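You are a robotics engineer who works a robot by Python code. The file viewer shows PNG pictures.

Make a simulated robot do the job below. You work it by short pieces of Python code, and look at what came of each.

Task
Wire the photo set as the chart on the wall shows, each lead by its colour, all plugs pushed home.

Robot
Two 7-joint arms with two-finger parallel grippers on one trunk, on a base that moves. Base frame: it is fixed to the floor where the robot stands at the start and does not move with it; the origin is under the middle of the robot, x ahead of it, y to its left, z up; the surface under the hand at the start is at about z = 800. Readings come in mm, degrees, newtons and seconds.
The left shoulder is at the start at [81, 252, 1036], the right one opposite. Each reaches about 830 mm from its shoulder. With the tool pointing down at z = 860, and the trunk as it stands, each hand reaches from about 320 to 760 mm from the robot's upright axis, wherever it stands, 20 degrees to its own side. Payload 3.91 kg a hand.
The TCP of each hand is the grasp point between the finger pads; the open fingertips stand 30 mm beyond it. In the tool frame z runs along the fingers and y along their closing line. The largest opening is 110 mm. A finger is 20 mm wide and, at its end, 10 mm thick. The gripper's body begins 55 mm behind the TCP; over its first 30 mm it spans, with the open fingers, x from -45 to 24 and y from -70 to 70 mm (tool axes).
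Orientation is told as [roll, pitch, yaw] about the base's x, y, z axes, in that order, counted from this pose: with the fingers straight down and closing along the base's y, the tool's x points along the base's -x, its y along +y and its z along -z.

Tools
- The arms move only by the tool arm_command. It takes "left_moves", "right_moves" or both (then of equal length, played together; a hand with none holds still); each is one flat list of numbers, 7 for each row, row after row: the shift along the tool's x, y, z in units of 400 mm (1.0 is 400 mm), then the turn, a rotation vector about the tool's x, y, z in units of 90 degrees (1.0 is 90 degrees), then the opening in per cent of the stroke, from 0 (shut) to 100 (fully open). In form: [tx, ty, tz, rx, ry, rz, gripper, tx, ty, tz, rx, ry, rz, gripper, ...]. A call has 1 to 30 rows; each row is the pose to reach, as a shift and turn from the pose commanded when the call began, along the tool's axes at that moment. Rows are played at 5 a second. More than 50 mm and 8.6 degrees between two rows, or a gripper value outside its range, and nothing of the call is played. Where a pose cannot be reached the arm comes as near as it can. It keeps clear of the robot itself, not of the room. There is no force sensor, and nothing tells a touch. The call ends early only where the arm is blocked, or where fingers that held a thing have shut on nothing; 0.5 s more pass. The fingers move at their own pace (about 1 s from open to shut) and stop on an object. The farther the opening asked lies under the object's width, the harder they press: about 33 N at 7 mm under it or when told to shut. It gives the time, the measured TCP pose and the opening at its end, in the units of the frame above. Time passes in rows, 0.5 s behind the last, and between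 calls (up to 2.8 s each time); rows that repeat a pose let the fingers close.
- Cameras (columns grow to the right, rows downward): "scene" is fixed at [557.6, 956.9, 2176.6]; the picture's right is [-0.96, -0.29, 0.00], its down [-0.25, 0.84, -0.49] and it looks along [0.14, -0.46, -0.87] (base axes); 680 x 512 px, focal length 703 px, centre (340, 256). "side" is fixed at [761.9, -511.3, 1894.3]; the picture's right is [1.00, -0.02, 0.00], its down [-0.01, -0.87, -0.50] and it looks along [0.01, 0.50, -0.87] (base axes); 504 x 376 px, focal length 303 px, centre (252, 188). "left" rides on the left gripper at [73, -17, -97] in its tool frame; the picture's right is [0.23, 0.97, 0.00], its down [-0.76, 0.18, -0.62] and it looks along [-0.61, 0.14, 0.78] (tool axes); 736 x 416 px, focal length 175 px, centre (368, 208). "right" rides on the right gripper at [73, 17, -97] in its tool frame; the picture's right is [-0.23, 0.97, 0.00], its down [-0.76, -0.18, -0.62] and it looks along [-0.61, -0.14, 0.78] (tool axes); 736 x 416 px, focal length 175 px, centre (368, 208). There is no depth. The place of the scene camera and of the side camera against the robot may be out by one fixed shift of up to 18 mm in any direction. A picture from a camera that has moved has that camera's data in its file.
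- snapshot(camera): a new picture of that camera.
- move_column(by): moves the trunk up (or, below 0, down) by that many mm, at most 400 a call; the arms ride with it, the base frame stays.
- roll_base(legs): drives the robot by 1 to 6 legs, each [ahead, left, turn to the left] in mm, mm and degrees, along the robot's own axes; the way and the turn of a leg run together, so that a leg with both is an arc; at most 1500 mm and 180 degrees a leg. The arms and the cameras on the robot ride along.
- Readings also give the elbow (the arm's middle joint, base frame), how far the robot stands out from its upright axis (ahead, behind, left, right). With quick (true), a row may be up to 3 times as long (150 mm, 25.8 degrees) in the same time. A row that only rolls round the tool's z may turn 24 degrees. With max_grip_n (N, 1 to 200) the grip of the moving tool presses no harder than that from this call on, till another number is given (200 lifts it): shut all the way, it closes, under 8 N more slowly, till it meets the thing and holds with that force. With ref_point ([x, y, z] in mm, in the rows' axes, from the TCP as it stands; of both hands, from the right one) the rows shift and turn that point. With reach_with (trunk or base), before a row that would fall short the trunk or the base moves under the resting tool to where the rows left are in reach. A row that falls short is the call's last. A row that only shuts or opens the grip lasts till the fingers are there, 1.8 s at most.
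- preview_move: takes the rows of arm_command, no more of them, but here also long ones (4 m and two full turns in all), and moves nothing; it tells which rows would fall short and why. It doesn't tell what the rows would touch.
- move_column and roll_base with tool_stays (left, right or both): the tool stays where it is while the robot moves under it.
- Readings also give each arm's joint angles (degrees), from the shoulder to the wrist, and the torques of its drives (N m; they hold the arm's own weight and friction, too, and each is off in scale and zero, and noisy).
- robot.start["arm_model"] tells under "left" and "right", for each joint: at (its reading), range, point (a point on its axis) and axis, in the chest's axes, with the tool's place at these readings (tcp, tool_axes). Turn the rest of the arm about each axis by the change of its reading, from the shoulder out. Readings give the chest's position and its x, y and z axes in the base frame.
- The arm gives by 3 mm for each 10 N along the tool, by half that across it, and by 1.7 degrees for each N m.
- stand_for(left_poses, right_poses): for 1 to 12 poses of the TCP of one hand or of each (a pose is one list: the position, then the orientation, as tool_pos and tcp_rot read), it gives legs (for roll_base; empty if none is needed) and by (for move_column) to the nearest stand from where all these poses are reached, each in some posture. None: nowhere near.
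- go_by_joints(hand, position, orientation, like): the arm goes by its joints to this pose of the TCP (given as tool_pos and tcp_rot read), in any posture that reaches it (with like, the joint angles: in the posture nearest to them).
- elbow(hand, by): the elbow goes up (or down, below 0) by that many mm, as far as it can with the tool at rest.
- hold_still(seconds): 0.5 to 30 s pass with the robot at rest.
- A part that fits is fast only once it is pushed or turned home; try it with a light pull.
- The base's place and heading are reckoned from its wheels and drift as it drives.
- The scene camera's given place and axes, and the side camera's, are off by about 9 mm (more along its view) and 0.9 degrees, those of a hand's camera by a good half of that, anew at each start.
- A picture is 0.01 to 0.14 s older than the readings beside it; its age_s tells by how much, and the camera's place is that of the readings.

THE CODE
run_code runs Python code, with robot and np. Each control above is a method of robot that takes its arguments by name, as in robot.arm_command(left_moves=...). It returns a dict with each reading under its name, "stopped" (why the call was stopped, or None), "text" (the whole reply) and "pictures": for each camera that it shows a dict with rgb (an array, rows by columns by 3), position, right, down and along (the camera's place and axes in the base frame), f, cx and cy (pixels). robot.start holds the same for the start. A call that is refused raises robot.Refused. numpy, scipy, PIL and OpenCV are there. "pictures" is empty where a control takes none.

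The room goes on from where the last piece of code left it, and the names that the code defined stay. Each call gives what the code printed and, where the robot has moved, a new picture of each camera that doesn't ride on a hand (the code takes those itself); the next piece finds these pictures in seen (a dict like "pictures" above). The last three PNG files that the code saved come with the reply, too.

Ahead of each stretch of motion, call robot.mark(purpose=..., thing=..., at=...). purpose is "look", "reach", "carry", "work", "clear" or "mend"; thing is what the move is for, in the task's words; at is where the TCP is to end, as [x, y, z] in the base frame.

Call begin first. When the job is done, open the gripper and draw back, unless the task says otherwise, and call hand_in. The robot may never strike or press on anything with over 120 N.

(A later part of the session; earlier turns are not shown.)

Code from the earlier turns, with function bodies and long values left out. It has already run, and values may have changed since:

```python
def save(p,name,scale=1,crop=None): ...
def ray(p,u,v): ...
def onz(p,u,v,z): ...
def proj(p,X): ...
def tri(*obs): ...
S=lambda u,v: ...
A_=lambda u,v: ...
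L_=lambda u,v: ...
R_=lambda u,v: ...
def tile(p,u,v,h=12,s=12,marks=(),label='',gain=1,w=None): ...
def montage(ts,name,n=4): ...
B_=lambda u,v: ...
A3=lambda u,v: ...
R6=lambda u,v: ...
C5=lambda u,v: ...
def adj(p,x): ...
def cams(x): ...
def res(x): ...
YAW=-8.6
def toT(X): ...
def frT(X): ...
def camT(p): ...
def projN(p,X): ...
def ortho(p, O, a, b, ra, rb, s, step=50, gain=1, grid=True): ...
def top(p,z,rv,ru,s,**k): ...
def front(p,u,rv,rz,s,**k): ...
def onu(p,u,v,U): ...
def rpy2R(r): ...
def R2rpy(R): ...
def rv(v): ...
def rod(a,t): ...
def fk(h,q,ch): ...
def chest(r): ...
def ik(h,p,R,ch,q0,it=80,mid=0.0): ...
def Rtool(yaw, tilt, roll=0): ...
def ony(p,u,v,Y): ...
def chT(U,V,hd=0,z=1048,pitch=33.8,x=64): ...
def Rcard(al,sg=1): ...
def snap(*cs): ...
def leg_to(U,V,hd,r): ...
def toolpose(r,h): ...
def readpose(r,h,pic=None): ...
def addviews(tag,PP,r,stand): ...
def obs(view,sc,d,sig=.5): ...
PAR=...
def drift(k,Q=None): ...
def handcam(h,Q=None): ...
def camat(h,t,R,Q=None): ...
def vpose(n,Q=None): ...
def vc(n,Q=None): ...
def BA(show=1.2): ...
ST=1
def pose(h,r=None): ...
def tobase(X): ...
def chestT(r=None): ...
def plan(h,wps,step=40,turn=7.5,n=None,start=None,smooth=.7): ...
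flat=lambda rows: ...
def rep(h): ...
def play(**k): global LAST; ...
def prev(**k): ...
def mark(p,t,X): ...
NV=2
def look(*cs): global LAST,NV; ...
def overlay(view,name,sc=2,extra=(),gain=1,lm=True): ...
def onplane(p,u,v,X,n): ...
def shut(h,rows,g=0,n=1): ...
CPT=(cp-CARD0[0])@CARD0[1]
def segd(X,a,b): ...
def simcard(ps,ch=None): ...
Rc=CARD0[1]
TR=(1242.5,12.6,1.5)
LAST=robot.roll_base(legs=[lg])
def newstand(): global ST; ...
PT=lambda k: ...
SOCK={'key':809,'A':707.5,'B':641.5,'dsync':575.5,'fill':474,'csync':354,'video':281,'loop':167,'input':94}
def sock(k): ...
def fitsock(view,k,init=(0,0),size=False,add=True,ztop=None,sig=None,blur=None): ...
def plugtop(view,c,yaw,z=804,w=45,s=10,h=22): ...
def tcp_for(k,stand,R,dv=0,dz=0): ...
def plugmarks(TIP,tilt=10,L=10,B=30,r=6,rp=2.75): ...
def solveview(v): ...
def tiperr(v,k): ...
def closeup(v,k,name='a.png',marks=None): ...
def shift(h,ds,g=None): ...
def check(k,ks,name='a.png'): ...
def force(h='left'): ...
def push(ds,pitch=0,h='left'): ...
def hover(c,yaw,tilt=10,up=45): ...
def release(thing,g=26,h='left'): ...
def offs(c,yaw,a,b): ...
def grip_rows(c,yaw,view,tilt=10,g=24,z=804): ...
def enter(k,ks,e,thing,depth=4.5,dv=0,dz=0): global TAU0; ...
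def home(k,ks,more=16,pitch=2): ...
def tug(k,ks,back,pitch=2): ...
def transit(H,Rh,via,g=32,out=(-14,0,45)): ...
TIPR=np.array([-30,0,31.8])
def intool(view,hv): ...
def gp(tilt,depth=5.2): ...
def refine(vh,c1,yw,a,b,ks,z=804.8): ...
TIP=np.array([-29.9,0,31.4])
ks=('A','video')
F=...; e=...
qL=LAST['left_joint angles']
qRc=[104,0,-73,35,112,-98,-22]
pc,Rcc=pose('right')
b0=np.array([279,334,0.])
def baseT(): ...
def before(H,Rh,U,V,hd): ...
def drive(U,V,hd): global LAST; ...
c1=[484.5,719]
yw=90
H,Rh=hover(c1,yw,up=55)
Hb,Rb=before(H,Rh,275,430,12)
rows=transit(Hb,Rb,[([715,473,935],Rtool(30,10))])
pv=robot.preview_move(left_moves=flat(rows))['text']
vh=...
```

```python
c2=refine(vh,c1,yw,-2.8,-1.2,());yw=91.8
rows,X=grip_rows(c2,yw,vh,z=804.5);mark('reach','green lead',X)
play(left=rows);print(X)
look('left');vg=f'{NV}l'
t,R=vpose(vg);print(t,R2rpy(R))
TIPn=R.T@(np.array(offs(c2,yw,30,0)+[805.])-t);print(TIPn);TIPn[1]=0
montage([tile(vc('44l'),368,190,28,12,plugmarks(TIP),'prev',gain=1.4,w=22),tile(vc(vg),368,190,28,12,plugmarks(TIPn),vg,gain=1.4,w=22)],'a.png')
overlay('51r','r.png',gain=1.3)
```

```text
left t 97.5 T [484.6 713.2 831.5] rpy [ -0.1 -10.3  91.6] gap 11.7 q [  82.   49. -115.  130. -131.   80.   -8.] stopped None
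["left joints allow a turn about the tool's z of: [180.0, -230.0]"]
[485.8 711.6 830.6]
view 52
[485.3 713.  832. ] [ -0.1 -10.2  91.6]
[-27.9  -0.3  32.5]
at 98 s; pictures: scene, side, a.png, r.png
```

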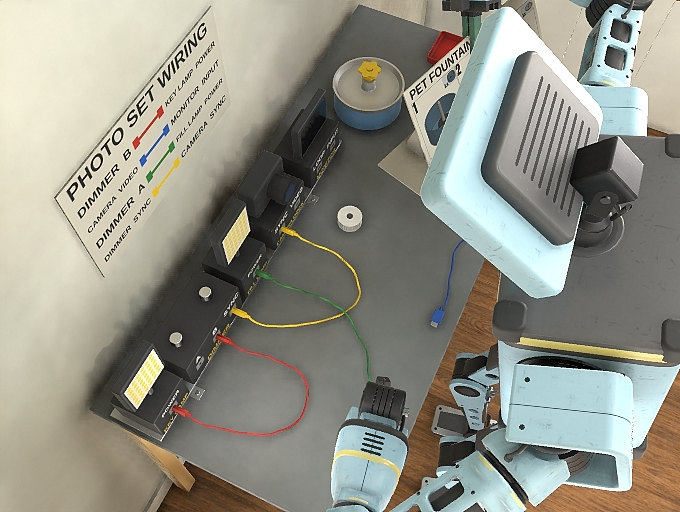

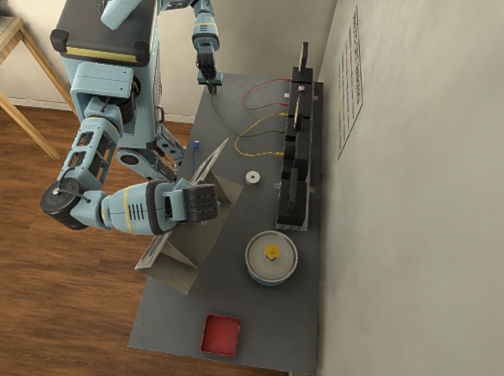

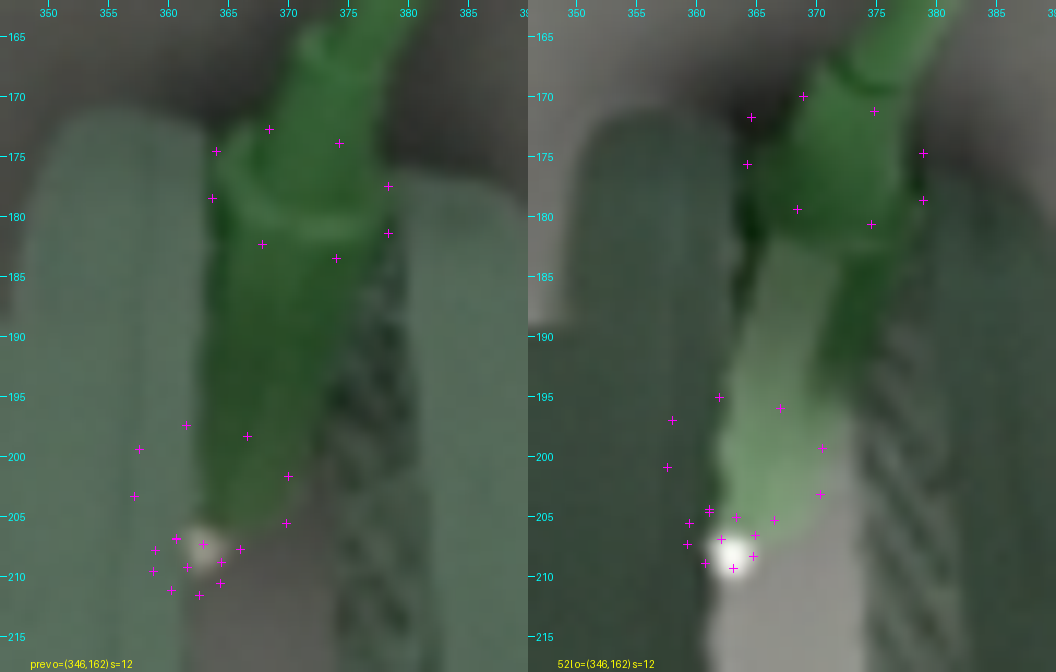

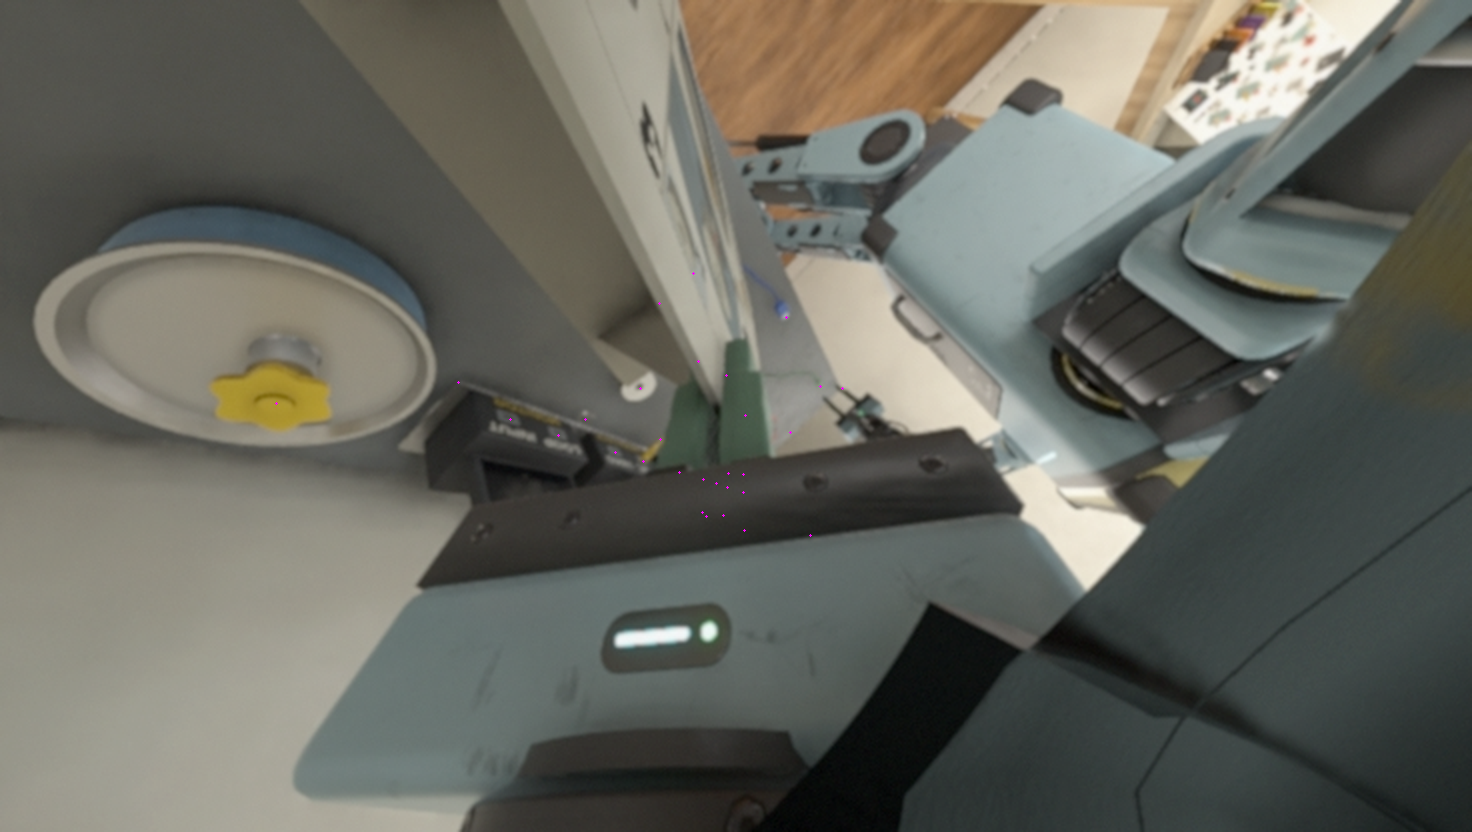

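```python
for k in('csync','dsync','B','key'): fitsock('45l',k,add=False,ztop=(8,7))
for k in('B','key'): fitsock('30l',k,add=False,ztop=(8,7))
PLUGGED={'key','B','dsync','csync','fill'}
def check(k,ks,name='a.png'):
    look('left');v=f'{NV}l'
    for kk in ks: fitsock(v,kk,ztop=(8,7) if kk in PLUGGED else None,sig=.3 if kk in PLUGGED else .2)
    solveview(v);e=tiperr(v,k);closeup(v,k,name,marks=[proj(handcam('left'),TIP)]);print('torques',LAST['left_joint torques']);return e
TIP=np.array([-31,0,31.9]);Ri=Rtool(0,10.1)
E=tcp_for('A',9,Ri,dz=.5);p,R=vpose(vg)
rows,ps=plan('left',[(p+[14,-3,50],Rtool(86,10)),([650,708,905],Rtool(30,10)),(E+[-35,0,3],Rtool(2,10)),(E,Ri)],step=35,start=(p,R))
prev(left=rows)
mark('carry','green lead',E)
play(left=rows)
ks=('key','B','dsync','fill')
e=check('A',ks);overlay(f'{NV}l','l.png',gain=1.2)
```

```text
45l csync dV,dZ,w,h [0.43, 0.1, 26.0, 20.0] rms 2.6 n 627
45l dsync dV,dZ,w,h [0.27, 0.14, 26.0, 20.0] rms 5.6 n 369
45l B dV,dZ,w,h [0.36, 0.11, 26.0, 20.0] rms 5.3 n 310
45l key dV,dZ,w,h [0.55, 0.3, 26.0, 20.0] rms 9.4 n 215
30l B dV,dZ,w,h [0.39, 0.17, 26.0, 20.0] rms 10.5 n 363
30l key dV,dZ,w,h [0.33, 0.16, 26.0, 20.0] rms 7.9 n 257
{'left': 16} every row is in reach
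left t 101.1 T [813.6 707.3 874.2] rpy [ -0.2 -10.1   0.1] gap 11.7 q [  94.   22. -109.   67.  -96.   58. -143.] stopped None
["left joints allow a turn about the tool's z of: [30.0, -320.0]"]
view 53
53l key dV,dZ,w,h [-4.38, 1.8, 26.0, 20.0] rms 4.7 n 381
53l B dV,dZ,w,h [-1.93, 1.58, 26.0, 20.0] rms 3.3 n 617
53l dsync dV,dZ,w,h [-1.26, 1.37, 26.0, 20.0] rms 2.8 n 642
53l fill dV,dZ,w,h [-0.72, 1.22, 26.0, 20.0] rms 2.6 n 838
view corr [-1.4, 2.1, -0.29, 0.05, 0.03, 0.11] res [ 2.2  0.9  0.1 -0.2 -0.4 -0.4 -0.1  0.1]
tip - socket [-10.15, 3.83, -1.46] rpy [ -0.1 -10.    0.2]
torques [16.04, 1.03, 7.25, -0.99, -0.03, -0.69, 0.32]
at 101 s; pictures: scene, side, a.png, l.png
```

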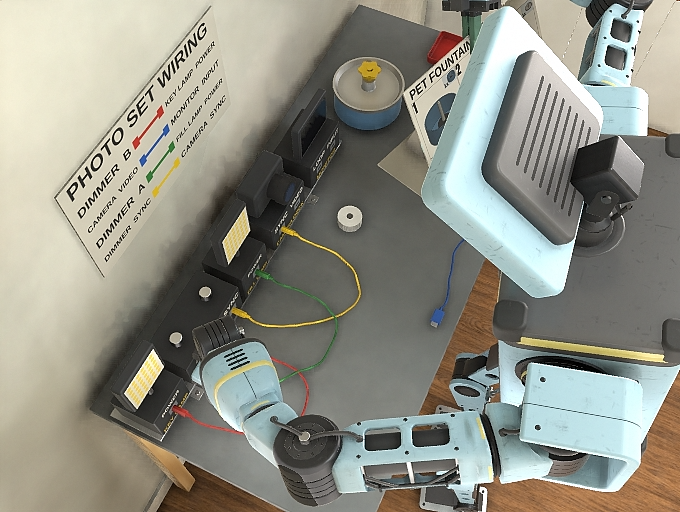

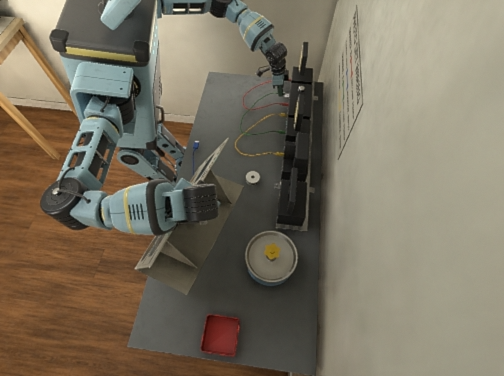

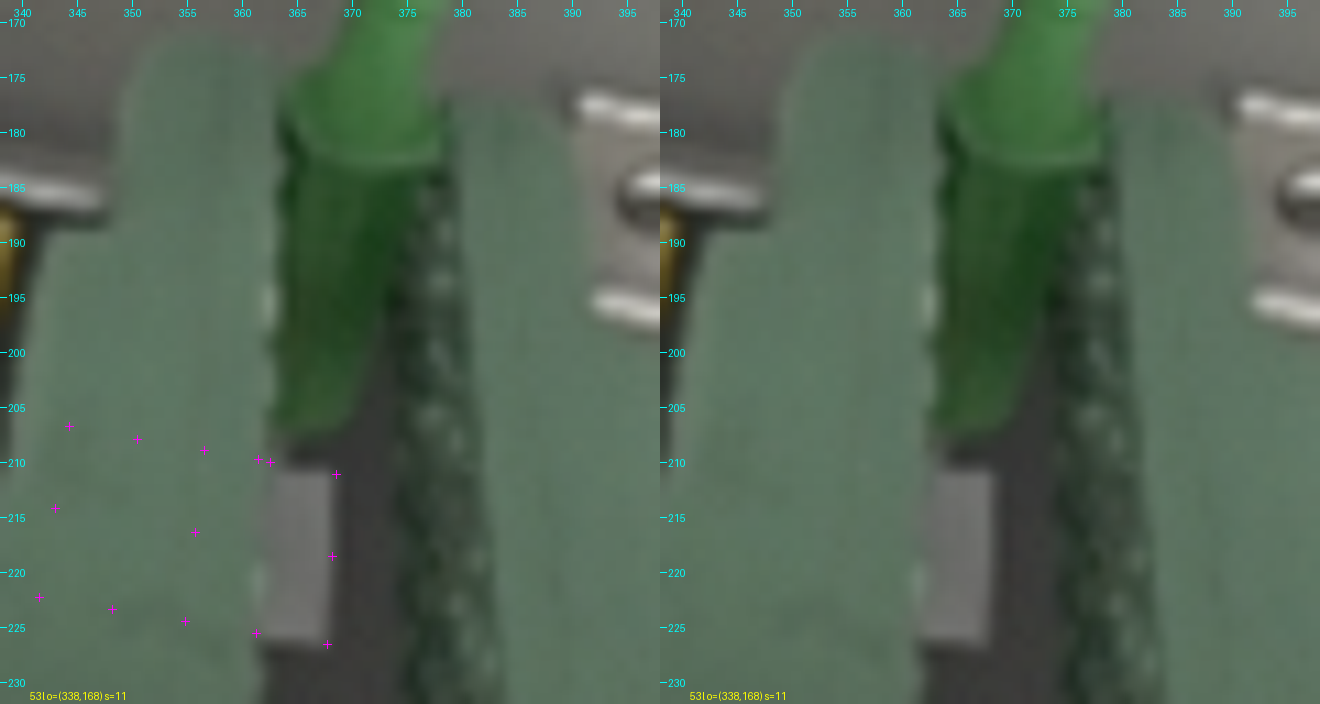

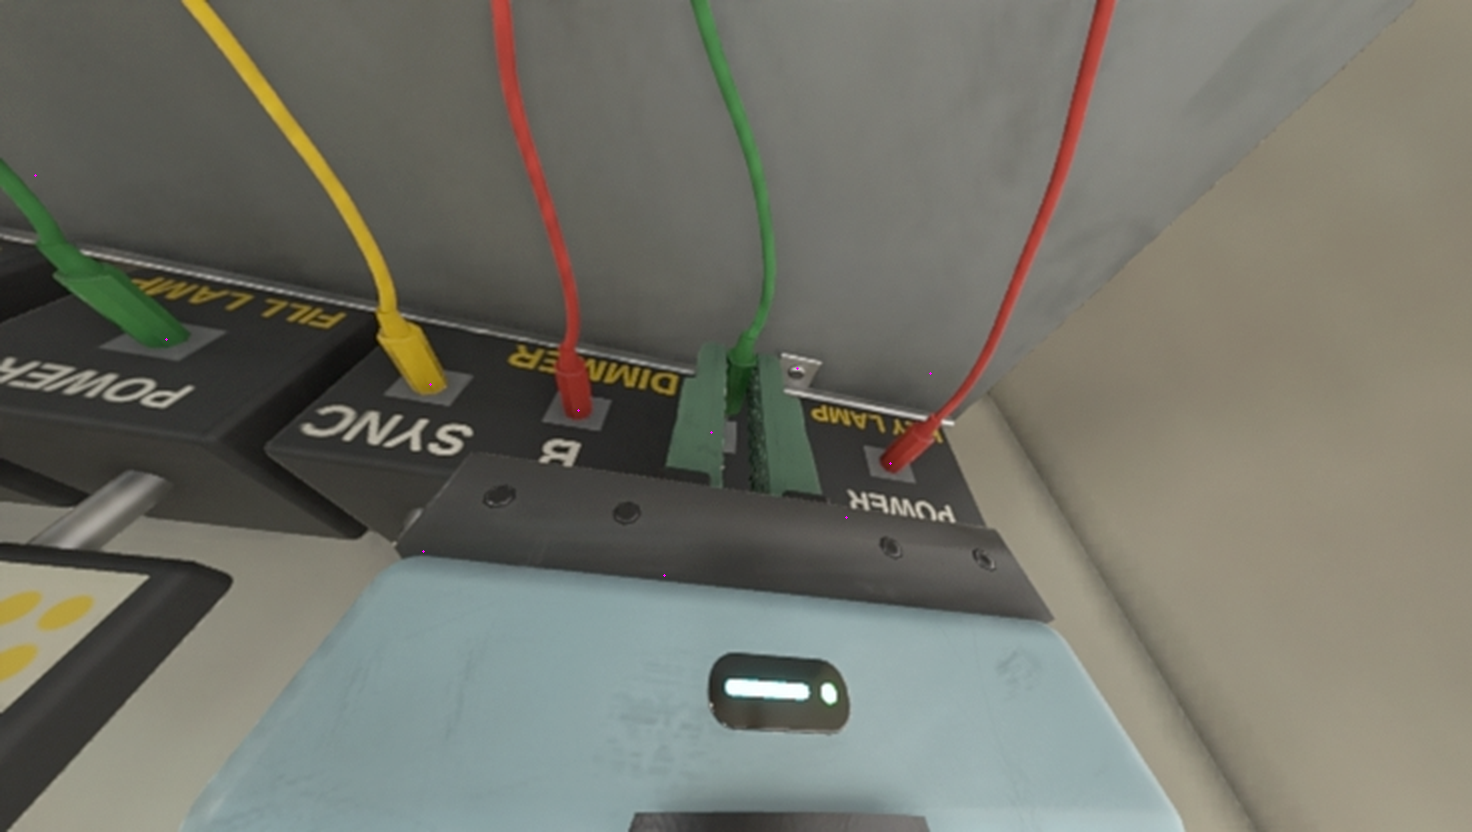

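```python
for kk in ks: fitsock('53l',kk,ztop=(8,7),sig=.3)
obs('51l',2,{'table FL':(758,468)});obs('51r',2,{'flower':(273,403),'filter':(638,387),'plate FR':(458,380)},.7)
for k in('input','loop'): fitsock('51r',k,sig=.5)
BA(1.6)
for k in SOCK: print(k,sock(k))
print(PAR[('v','53l')].round(2).tolist())
for v,k in(('18l','key'),('25l','B'),('48l','fill')):
    t,R=vpose(v);print(v,t+R@TIPR-sock(k))
e=tiperr('53l','A');closeup('53l','A')
```

```text
53l key dV,dZ,w,h [-0.92, 0.39, 26.0, 20.0] rms 4.8 n 371
53l B dV,dZ,w,h [-0.16, 0.28, 26.0, 20.0] rms 3.2 n 605
53l dsync dV,dZ,w,h [0.0, 0.1, 26.0, 20.0] rms 2.9 n 637
53l fill dV,dZ,w,h [0.05, 0.02, 26.0, 20.0] rms 2.7 n 828
51r input dV,dZ,w,h [-1.22, -2.62, 26.0, 20.0] rms 3.2 n 83
51r loop dV,dZ,w,h [-1.01, -1.87, 26.0, 20.0] rms 3.8 n 62
left [4.81, -1.01, -3.08, -0.15, -0.6, 0.23] +- [0.18, 0.18, 0.28, 0.02, 0.05, 0.03]
right [1.35, 5.24, -8.69, 0.1, 0.04, 0.09] +- [0.35, 0.28, 0.37, 0.07, 0.08, 0.07]
g [797.56, 858.44, 849.32, 0.07] +- [0.6, 0.78, 0.28, 0.08]
('st', 2) [-0.11, -1.63, -0.16] +- [0.7, 0.86, 0.08]
('st', 3) [-0.89, -1.46, 0.05] +- [0.88, 1.15, 0.11]
key [858.9 805.4 849.3]
A [858.7 705.4 849.4]
B [858.7 640.4 849.3]
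dsync [858.6 575.3 849.3]
fill [858.4 475.4 849.3]
csync [858.3 356.3 849.3]
video [858.2 284.3 849.2]
loop [858.1 171.4 849.3]
input [858.   99.4 849.3]
[-0.05, 0.01, -0.18, 0.04, 0.01, 0.01]
18l [12.1 -0.1 -0.4]
25l [13.  -0.1 -0.8]
48l [12.1 -0.3 -1.2]
tip - socket [-10.41, 4.06, -1.57] rpy [ -0.1 -10.    0.3]
at 101 s; pictures: a.png
```

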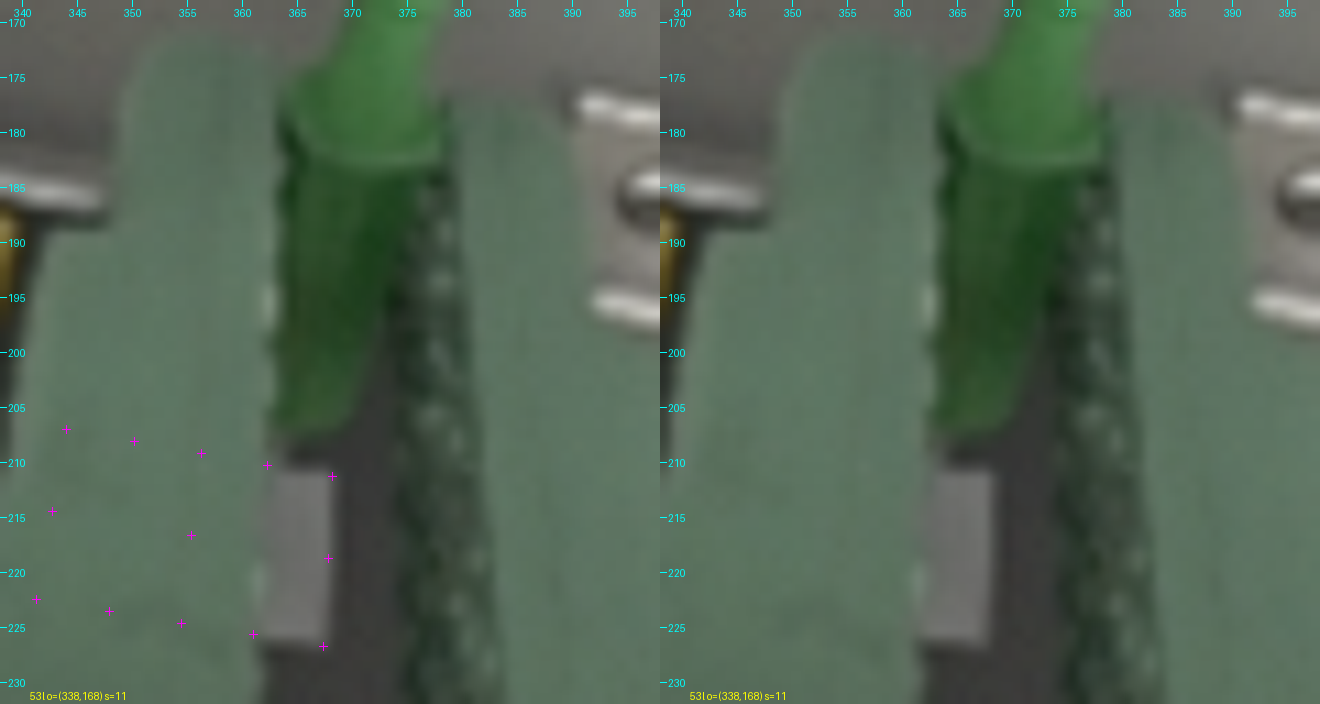

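```python
mark('work','green lead',tcp_for('A',-12,Ri))
play(left=push([[3,-4.2,1.2],[6.5,-4.2,1.2]]))
e=check('A',ks)
if abs(e[1])<1.6 and abs(e[2]+.5)<1.6:
    e,F=enter('A',ks,e,'green lead',depth=4.7,dz=-.4)
    if F[0]<6 and e[0]>2.5:
        e,F=home('A',ks,more=17,pitch=1.5)
        if e[0]>10.8: e,F=tug('A',ks,21.7-e[0]+2.5,1.5)
```

```text
left t 101.8 T [818.6 705.  874.9] rpy [ -0.2 -10.2   0.4] gap 11.7 q [  94.   21. -108.   65.  -95.   59. -143.] stopped None
["left joints allow a turn about the tool's z of: [20.0, -320.0]"]
view 54
54l key dV,dZ,w,h [0.37, 0.02, 26.0, 20.0] rms 4.9 n 365
54l B dV,dZ,w,h [0.55, 0.17, 26.0, 20.0] rms 3.1 n 619
54l dsync dV,dZ,w,h [0.83, 0.08, 26.0, 20.0] rms 2.8 n 648
54l fill dV,dZ,w,h [1.06, 0.19, 26.0, 20.0] rms 2.5 n 857
view corr [-0.22, -0.44, 0.1, -0.01, 0.0, -0.04] res [-0.1  0.1 -0.5  0.1  0.1 -0.2  0.  -0.1]
tip - socket [-4.03, -0.13, -0.08] rpy [ -0.1 -10.1   0.4]
torques [15.8, 0.64, 7.06, -1.05, -0.02, -0.6, 0.29]
left t 102.9 T [826.  705.7 876.1] rpy [ -0.2 -10.    0.3] gap 11.7 q [  93.   19. -108.   62.  -94.   59. -146.] stopped None
["left joints allow a turn about the tool's z of: [20.0, -320.0]"]
view 55
55l key dV,dZ,w,h [-0.04, 1.17, 26.0, 20.0] rms 4.6 n 379
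55l B dV,dZ,w,h [-0.35, 0.97, 26.0, 20.0] rms 3.0 n 641
55l dsync dV,dZ,w,h [-0.52, 0.78, 26.0, 20.0] rms 3.0 n 673
55l fill dV,dZ,w,h [-1.43, 0.7, 26.0, 20.0] rms 2.7 n 886
view corr [0.27, 0.1, -1.1, 0.05, 0.02, 0.1] res [-0.4  0.3 -0.4  0.5 -0.6 -0.3 -0.1  0.2]
tip - socket [3.88, -0.06, -0.46] rpy [-0.2 -9.9  0.4]
torques [16.52, 0.47, 7.1, -2.28, -0.38, -1.13, 0.36]
force on socket [ 3.9  0.6 -1.6]
left t 104.2 T [833.7 706.  874.5] rpy [ -0.1 -10.1   0.1] gap 11.7 q [  92.   18. -107.   58.  -93.   59. -148.] stopped None
["left joints allow a turn about the tool's z of: [20.0, -320.0]"]
view 56
56l key dV,dZ,w,h [0.54, 0.58, 26.0, 20.0] rms 4.2 n 396
56l B dV,dZ,w,h [-0.01, -0.49, 26.0, 20.0] rms 3.1 n 668
56l dsync dV,dZ,w,h [-0.51, -0.99, 26.0, 20.0] rms 3.2 n 707
56l fill dV,dZ,w,h [-2.16, -1.64, 26.0, 20.0] rms 3.0 n 941
view corr [0.54, -0.31, -0.24, -0.12, -0.01, 0.17] res [-0.4  0.2 -0.5  0.2 -0.9 -0.2  0.2  0.8]
tip - socket [11.74, 0.07, -0.42] rpy [ -0.2 -10.    0.3]
torques [21.85, 0.55, 9.53, -7.08, -1.93, -5.81, 0.33]
force on socket [ 30.7  -1.  -10.1]
left t 104.8 T [833.7 706.  874.5] rpy [ -0.2 -10.1   0.3] gap 11.7 q [  93.   18. -107.   60.  -94.   59. -147.] stopped None
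["left joints allow a turn about the tool's z of: [20.0, -320.0]"]
view 57
57l key dV,dZ,w,h [0.8, 0.19, 26.0, 20.0] rms 4.7 n 396
57l B dV,dZ,w,h [0.09, -0.12, 26.0, 20.0] rms 3.2 n 671
57l dsync dV,dZ,w,h [-0.19, -0.33, 26.0, 20.0] rms 3.2 n 714
57l fill dV,dZ,w,h [-1.14, -0.52, 26.0, 20.0] rms 2.8 n 959
view corr [0.47, -0.35, -0.36, -0.02, -0.0, 0.07] res [-0.5  0.1 -0.4  0.3 -0.4 -0.1  0.1  0.3]
tip - socket [11.65, 0.08, -0.51] rpy [ -0.2 -10.    0.4]
torques [15.6, 1.78, 6.66, -0.9, 0.02, -0.29, 0.3]
force on socket [-1.5  0.7  0.4]
at 105 s; pictures: scene, side, b.png, a.png
```

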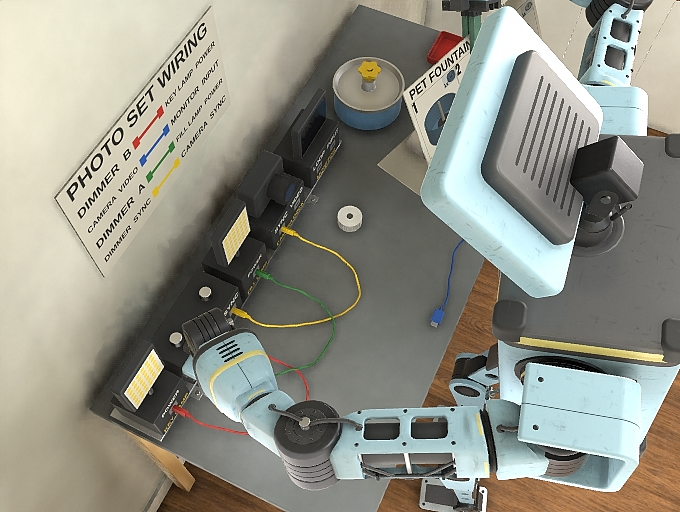

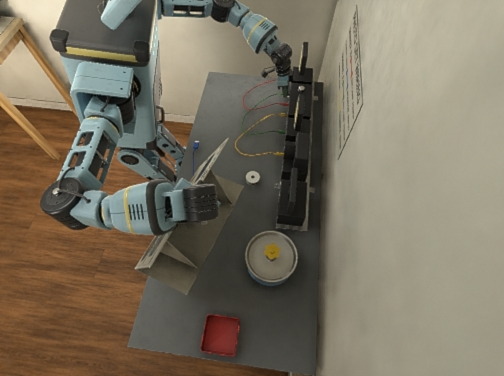

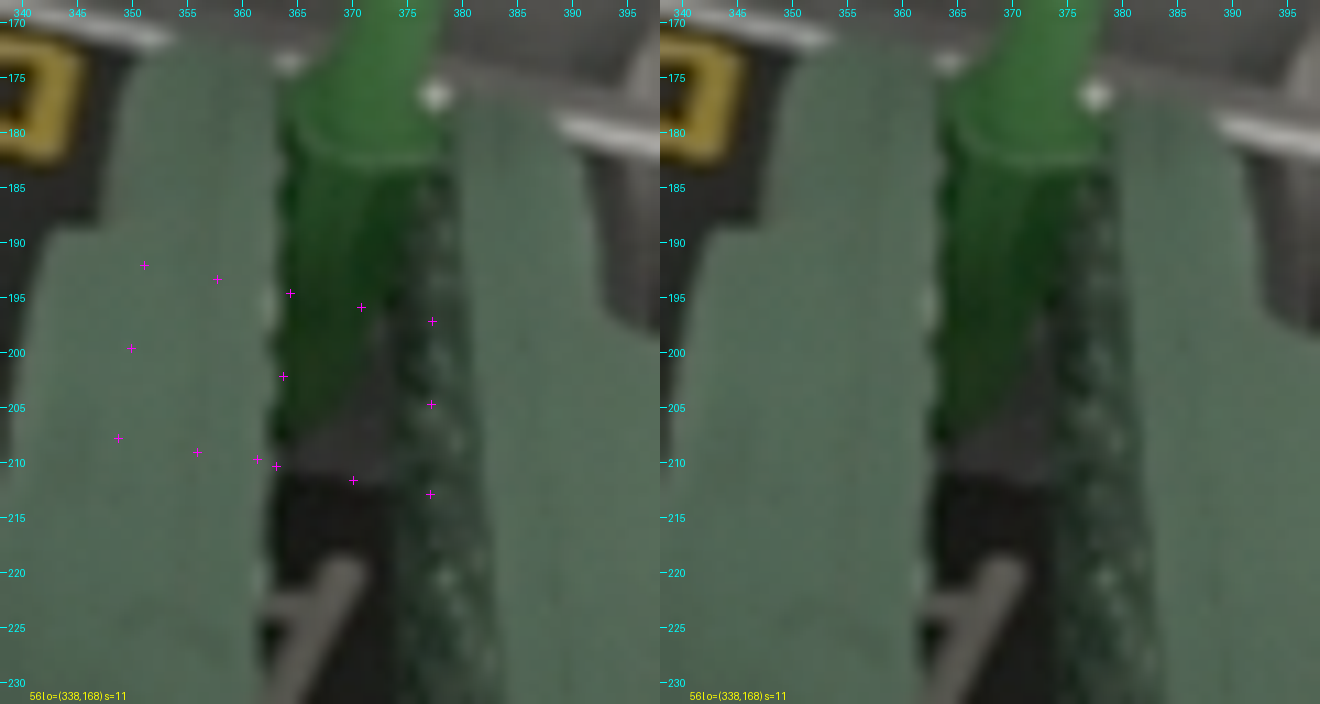

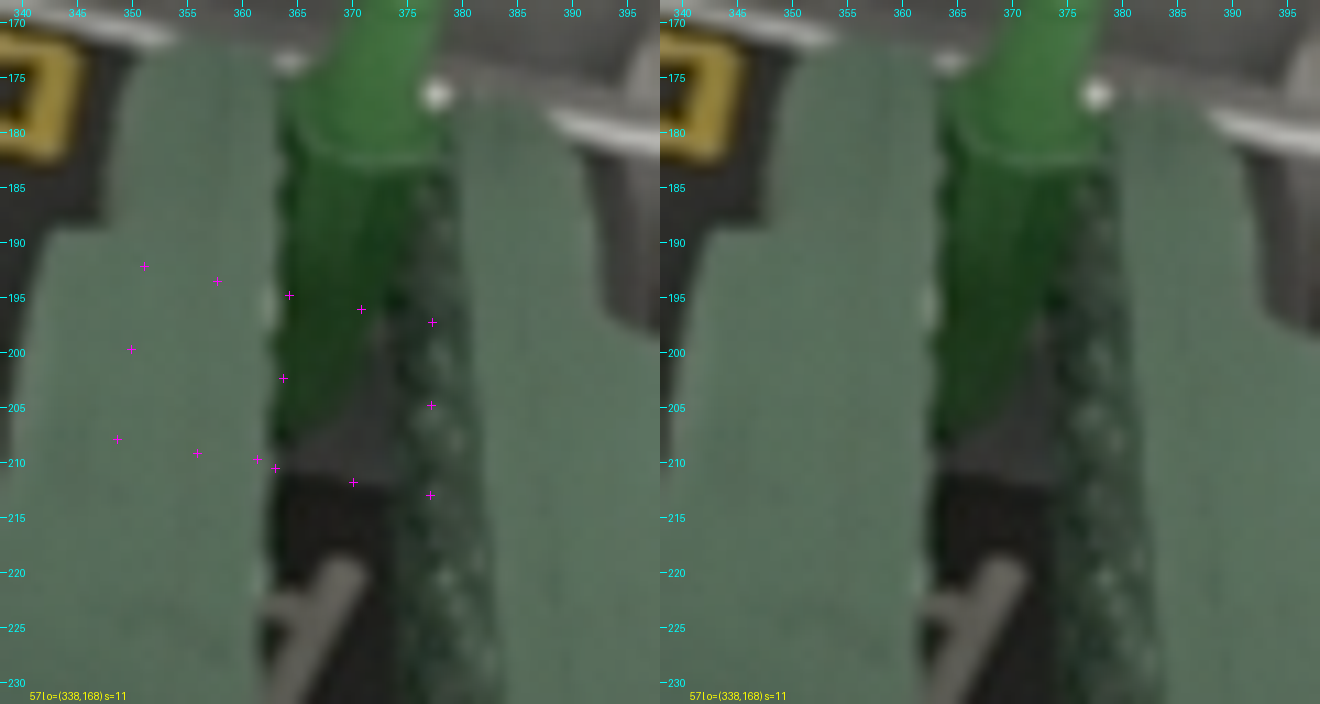

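```python
release('green lead');look('left');closeup(f'{NV}l','A','b.png');PLUGGED.add('A')
LP=np.array([640,935,1050]);LR=Rtool(5,5)
rl=transit(LP,LR,[([760,770,985],Rtool(2,8))],g=60)
CT_=np.array([749,617,1118])
rr,ps=plan('right',[([665,130,1160],rv([0,0,-6])@Rc),([695,390,1150],Rc),([738,595,1132],Rc),(CT_,Rc)],step=32)
simcard(ps[::2]);print(len(rl),len(rr))
rl2=rl+[rl[-1]]*(len(rr)-len(rl));prev(left=rl2,right=rr)
```

```text
left t 106.0 T [831.7 705.3 875.6] rpy [ -0.2 -10.2   0.3] gap 28.7 q [  93.   19. -107.   60.  -94.   59. -147.] stopped None
["left joints allow a turn about the tool's z of: [20.0, -320.0]"]
view 58
[ 619.  -27. 1165.] [  89.  101.  -65.   99.  129. -114.  -47.] 0 elb [ 385. -144. 1261.] fore 129 upper 218 fount 96 Umax 724.0
[ 635.   28. 1163.] [  89.   95.  -64.  104.  130. -111.  -40.] 0 elb [ 418. -139. 1253.] fore 124 upper 200 fount 91 Umax 729.0
[ 653.   89. 1161.] [  89.   86.  -63.  107.  130. -108.  -33.] 0 elb [ 464. -126. 1242.] fore 118 upper 179 fount 79 Umax 732.0
[ 667.  150. 1159.] [  90.   77.  -63.  108.  129. -105.  -26.] 0 elb [ 511. -103. 1232.] fore 109 upper 161 fount 63 Umax 736.0
[ 674.  212. 1157.] [  91.   68.  -63.  109.  127. -102.  -19.] 0 elb [ 555.  -74. 1224.] fore 98 upper 147 fount 73 Umax 738.0
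[ 682.  274. 1154.] [ 92.  58. -65. 108. 125. -99. -13.] 0 elb [ 596.  -35. 1217.] fore 92 upper 141 fount 105 Umax 739.0
[ 689.  337. 1152.] [ 94.  48. -67. 104. 123. -97. -10.] 0 elb [ 631.   13. 1214.] fore 91 upper 140 fount 150 Umax 741.0
[ 697.  399. 1149.] [ 95.  38. -69.  98. 120. -95.  -8.] 0 elb [ 658.   67. 1214.] fore 94 upper 143 fount 202 Umax 746.0
[ 710.  460. 1144.] [ 96.  28. -71.  89. 117. -94.  -8.] 0 elb [ 674.  125. 1216.] fore 99 upper 148 fount 256 Umax 758.0
[ 723.  521. 1138.] [ 97.  17. -72.  77. 115. -93.  -9.] 0 elb [ 680.  187. 1220.] fore 105 upper 155 fount 313 Umax 770.0
[ 736.  582. 1131.] [ 99.   5. -74.  61. 113. -93. -14.] 0 elb [ 674.  254. 1227.] fore 113 upper 164 fount 370 Umax 784.0
[ 749.  617. 1118.] [ 99.  -3. -75.  46. 112. -94. -20.] 0 elb [ 660.  303. 1231.] fore 125 upper 177 fount 403 Umax 797.0
11 23
{'left': 23, 'right': 23} every row is in reach
at 106 s; pictures: scene, side, b.png
```

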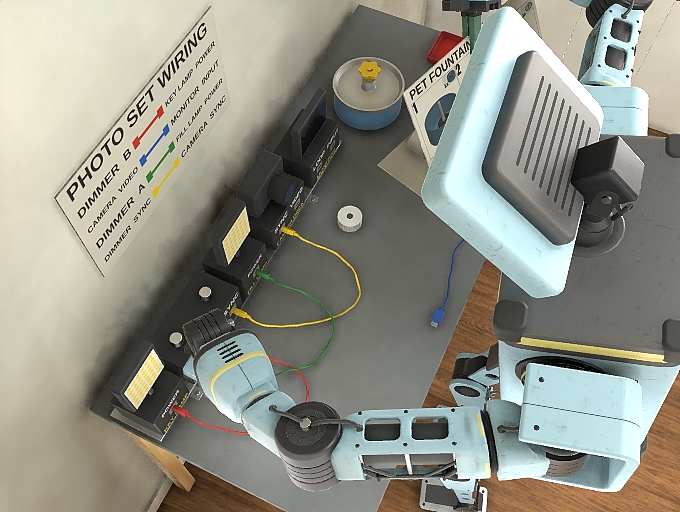

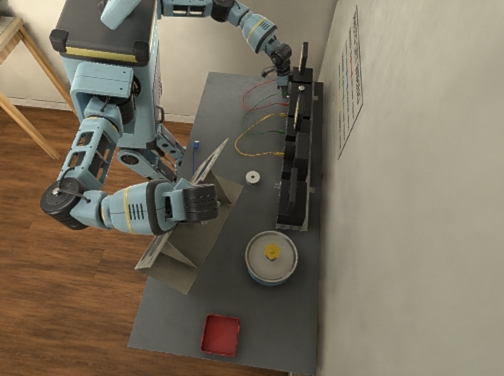

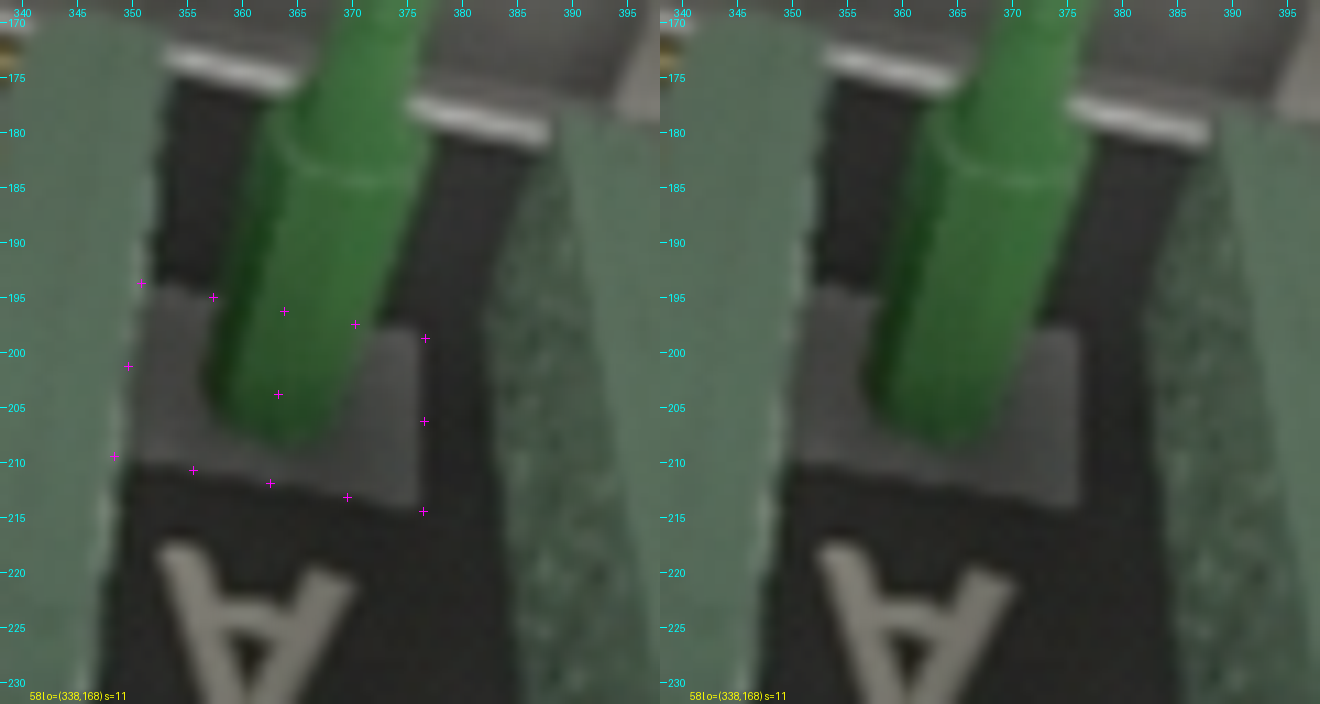

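```python
mark('carry','card, back to its place',[749,617,1062])
play(left=rl2,right=rr)
look('left','right','scene','side');overlay(f'{NV}l','l.png',gain=1.2);overlay(f'{NV}r','r.png',gain=1.3);print(LAST['right_joint torques'])
VC0=NV
```

```text
left t 111.1 T [ 639.8  934.2 1049.1] rpy [ 0.  -4.9  5. ] gap 65.9 q [ 116.   69. -107.  100.  -88.   80. -156.] stopped None
right t 111.1 T [ 747.9  617.1 1117.3] rpy [ 31.1 -17.4  80. ] gap 3.0 q [100.  -3. -74.  47. 112. -94. -20.] stopped None
["left joints allow a turn about the tool's z of: [10.0, -320.0]", "right joints allow a turn about the tool's z of: [200.0, -150.0]"]
view 59
[27.44, -0.17, 9.39, 1.94, 0.84, -0.06, 0.13]
at 111 s; pictures: scene, side, l.png, r.png
```

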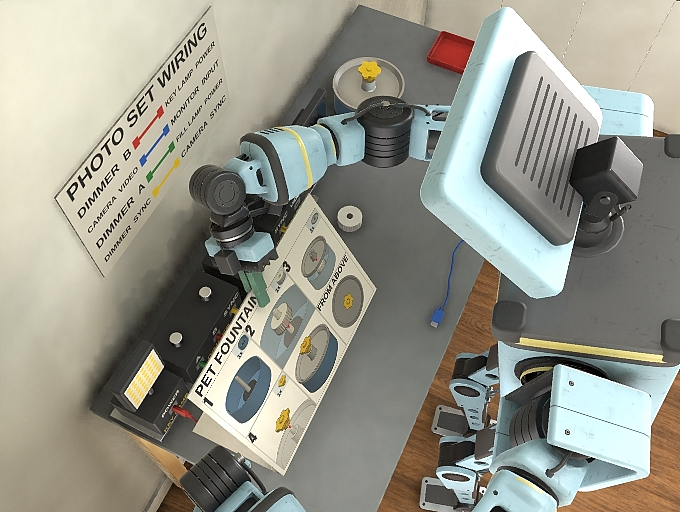

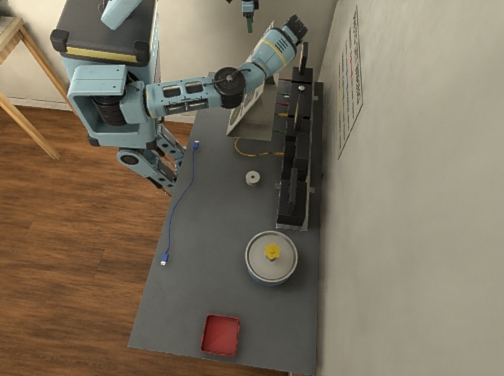

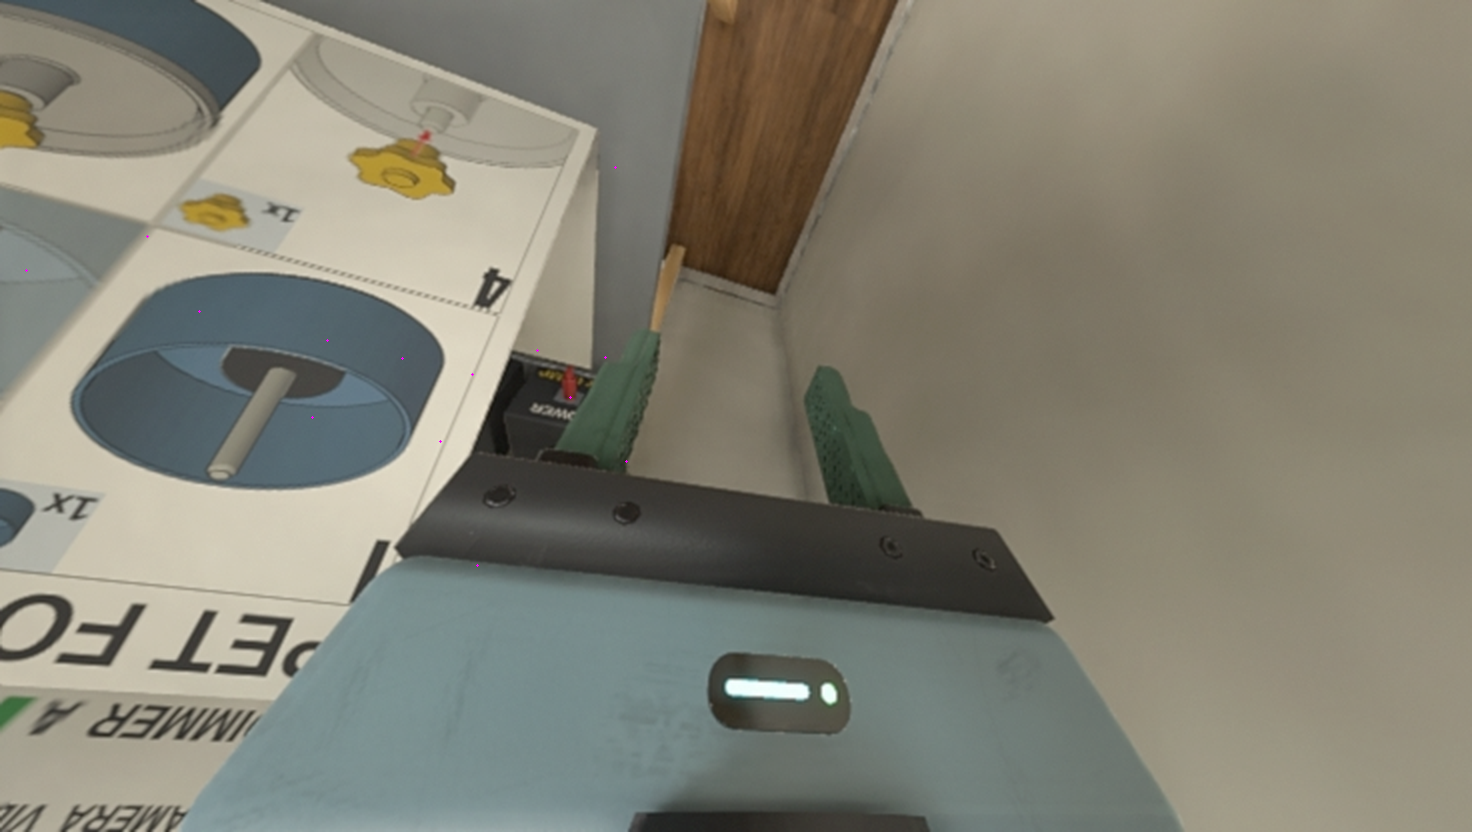

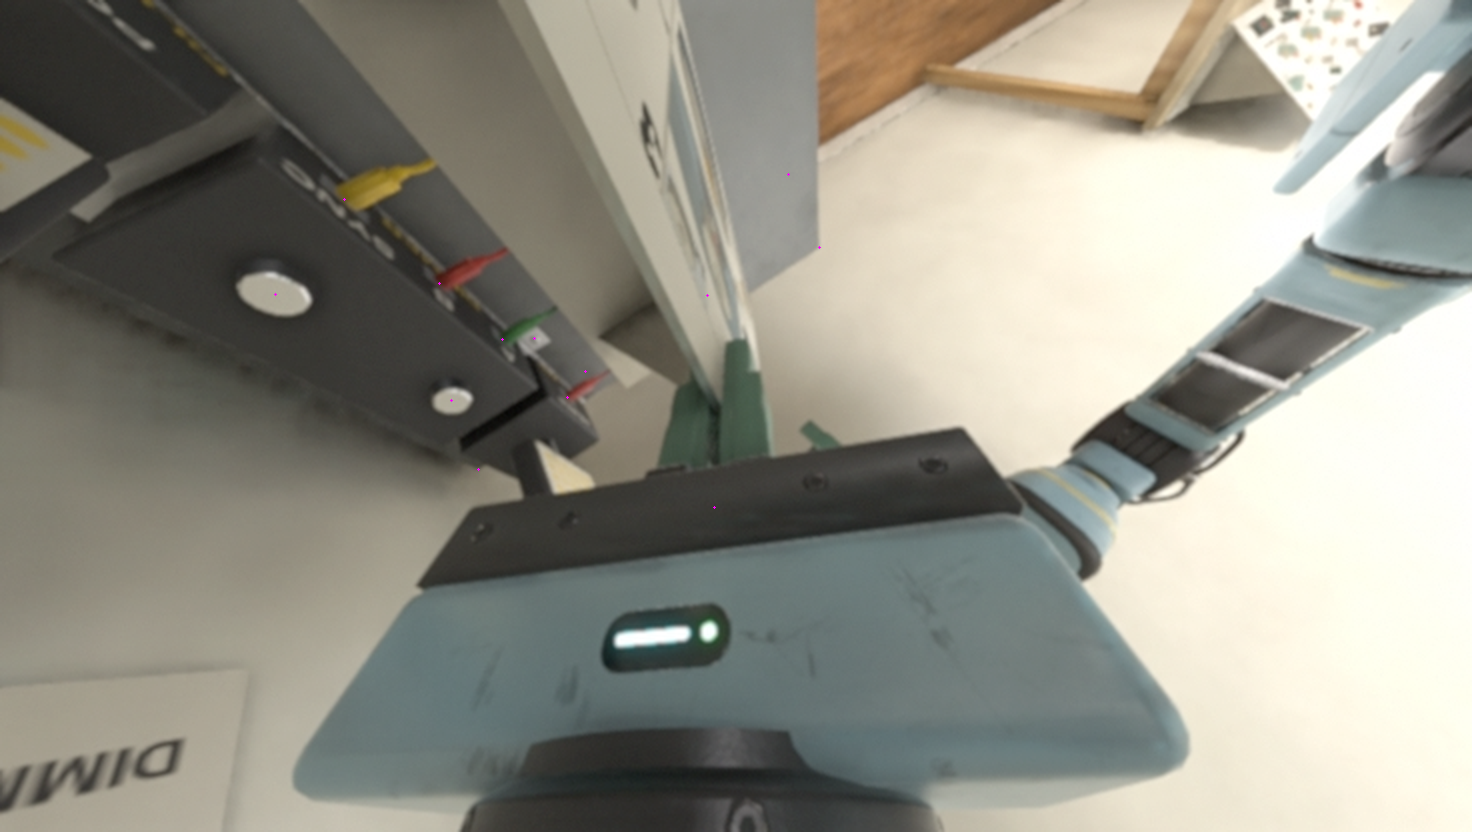

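```python
v='59'
print('bot L',tri((vc(v+'l'),597/2,128/2),(vc(v+'scene'),284,474.5)),PT('card bot L'))
print('foot back L',tri((vc(v+'l'),592/2,370/2),(vc(v+'scene'),193,430),(vc(v+'r'),628/2,388/2)),PT('foot back L'))
print('bot R',tri((vc(v+'side'),227,135),(vc(v+'scene'),376,290)),PT('card bot R'))
for uv in((300,0),(440,165),(510,250)): print(onz(vc(v+'r'),uv[0]/2,uv[1]/2,862))
print('relief end',onz(vc(v+'r'),412/2,170/2,849.3),onz(vc(v+'r'),490/2,259/2,849.3))
```

```text
bot L (array([606.1, 826.4, 857.2]), [0.3, 0.3]) [635.9 826.4 805.1]
foot back L (array([796.6, 830.3, 865.9]), [1.5, 1.2, 0.9]) [830.3 827.4 799.7]
bot R (array([608. , 413. , 864.9]), [1.3, 1.3]) [636.4 408.3 804. ]
[798.4 507.  862. ]
[797.6 578.5 862. ]
[798.2 639.3 862. ]
relief end [814.8 577.1 849.3] [816.4 642.8 849.3]
at 111 s; pictures: none, as the robot has not moved
```

```python
def forceR():
    p,R,pt,ax=fk('right',LAST['right_joint angles'],chestT());J=np.cross(ax,(p+[30,0,-250]-pt)/1000)
    w=1/np.array([.7,.7,.5,.4,.12,.1,.05]);d=np.array(LAST['right_joint torques'])-TAUR
    print('dtau',d.round(2).tolist(),'F',np.linalg.lstsq(J*w[:,None],d*w,rcond=None)[0])
TAUR=np.array(LAST['right_joint torques'])
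play(right=shift('right',[[-.2*i,0,-6.5*i] for i in range(1,7)]));forceR()
look('left','right');overlay(f'{NV}l','l.png',gain=1.2,lm=False);overlay(f'{NV}r','r.png',gain=1.3,lm=False)
```

```text
right t 112.7 T [ 746.1  615.6 1078.2] rpy [ 31.6 -17.4  80. ] gap 3.0 q [ 96.  -3. -75.  48. 110. -91. -22.] stopped None
["right joints allow a turn about the tool's z of: [200.0, -150.0]"]
dtau [-0.8, -0.48, -1.49, -1.16, -0.72, -0.05, -0.15] F [ 1.2 -0.  -3.6]
view 60
at 113 s; pictures: scene, side, l.png, r.png
```

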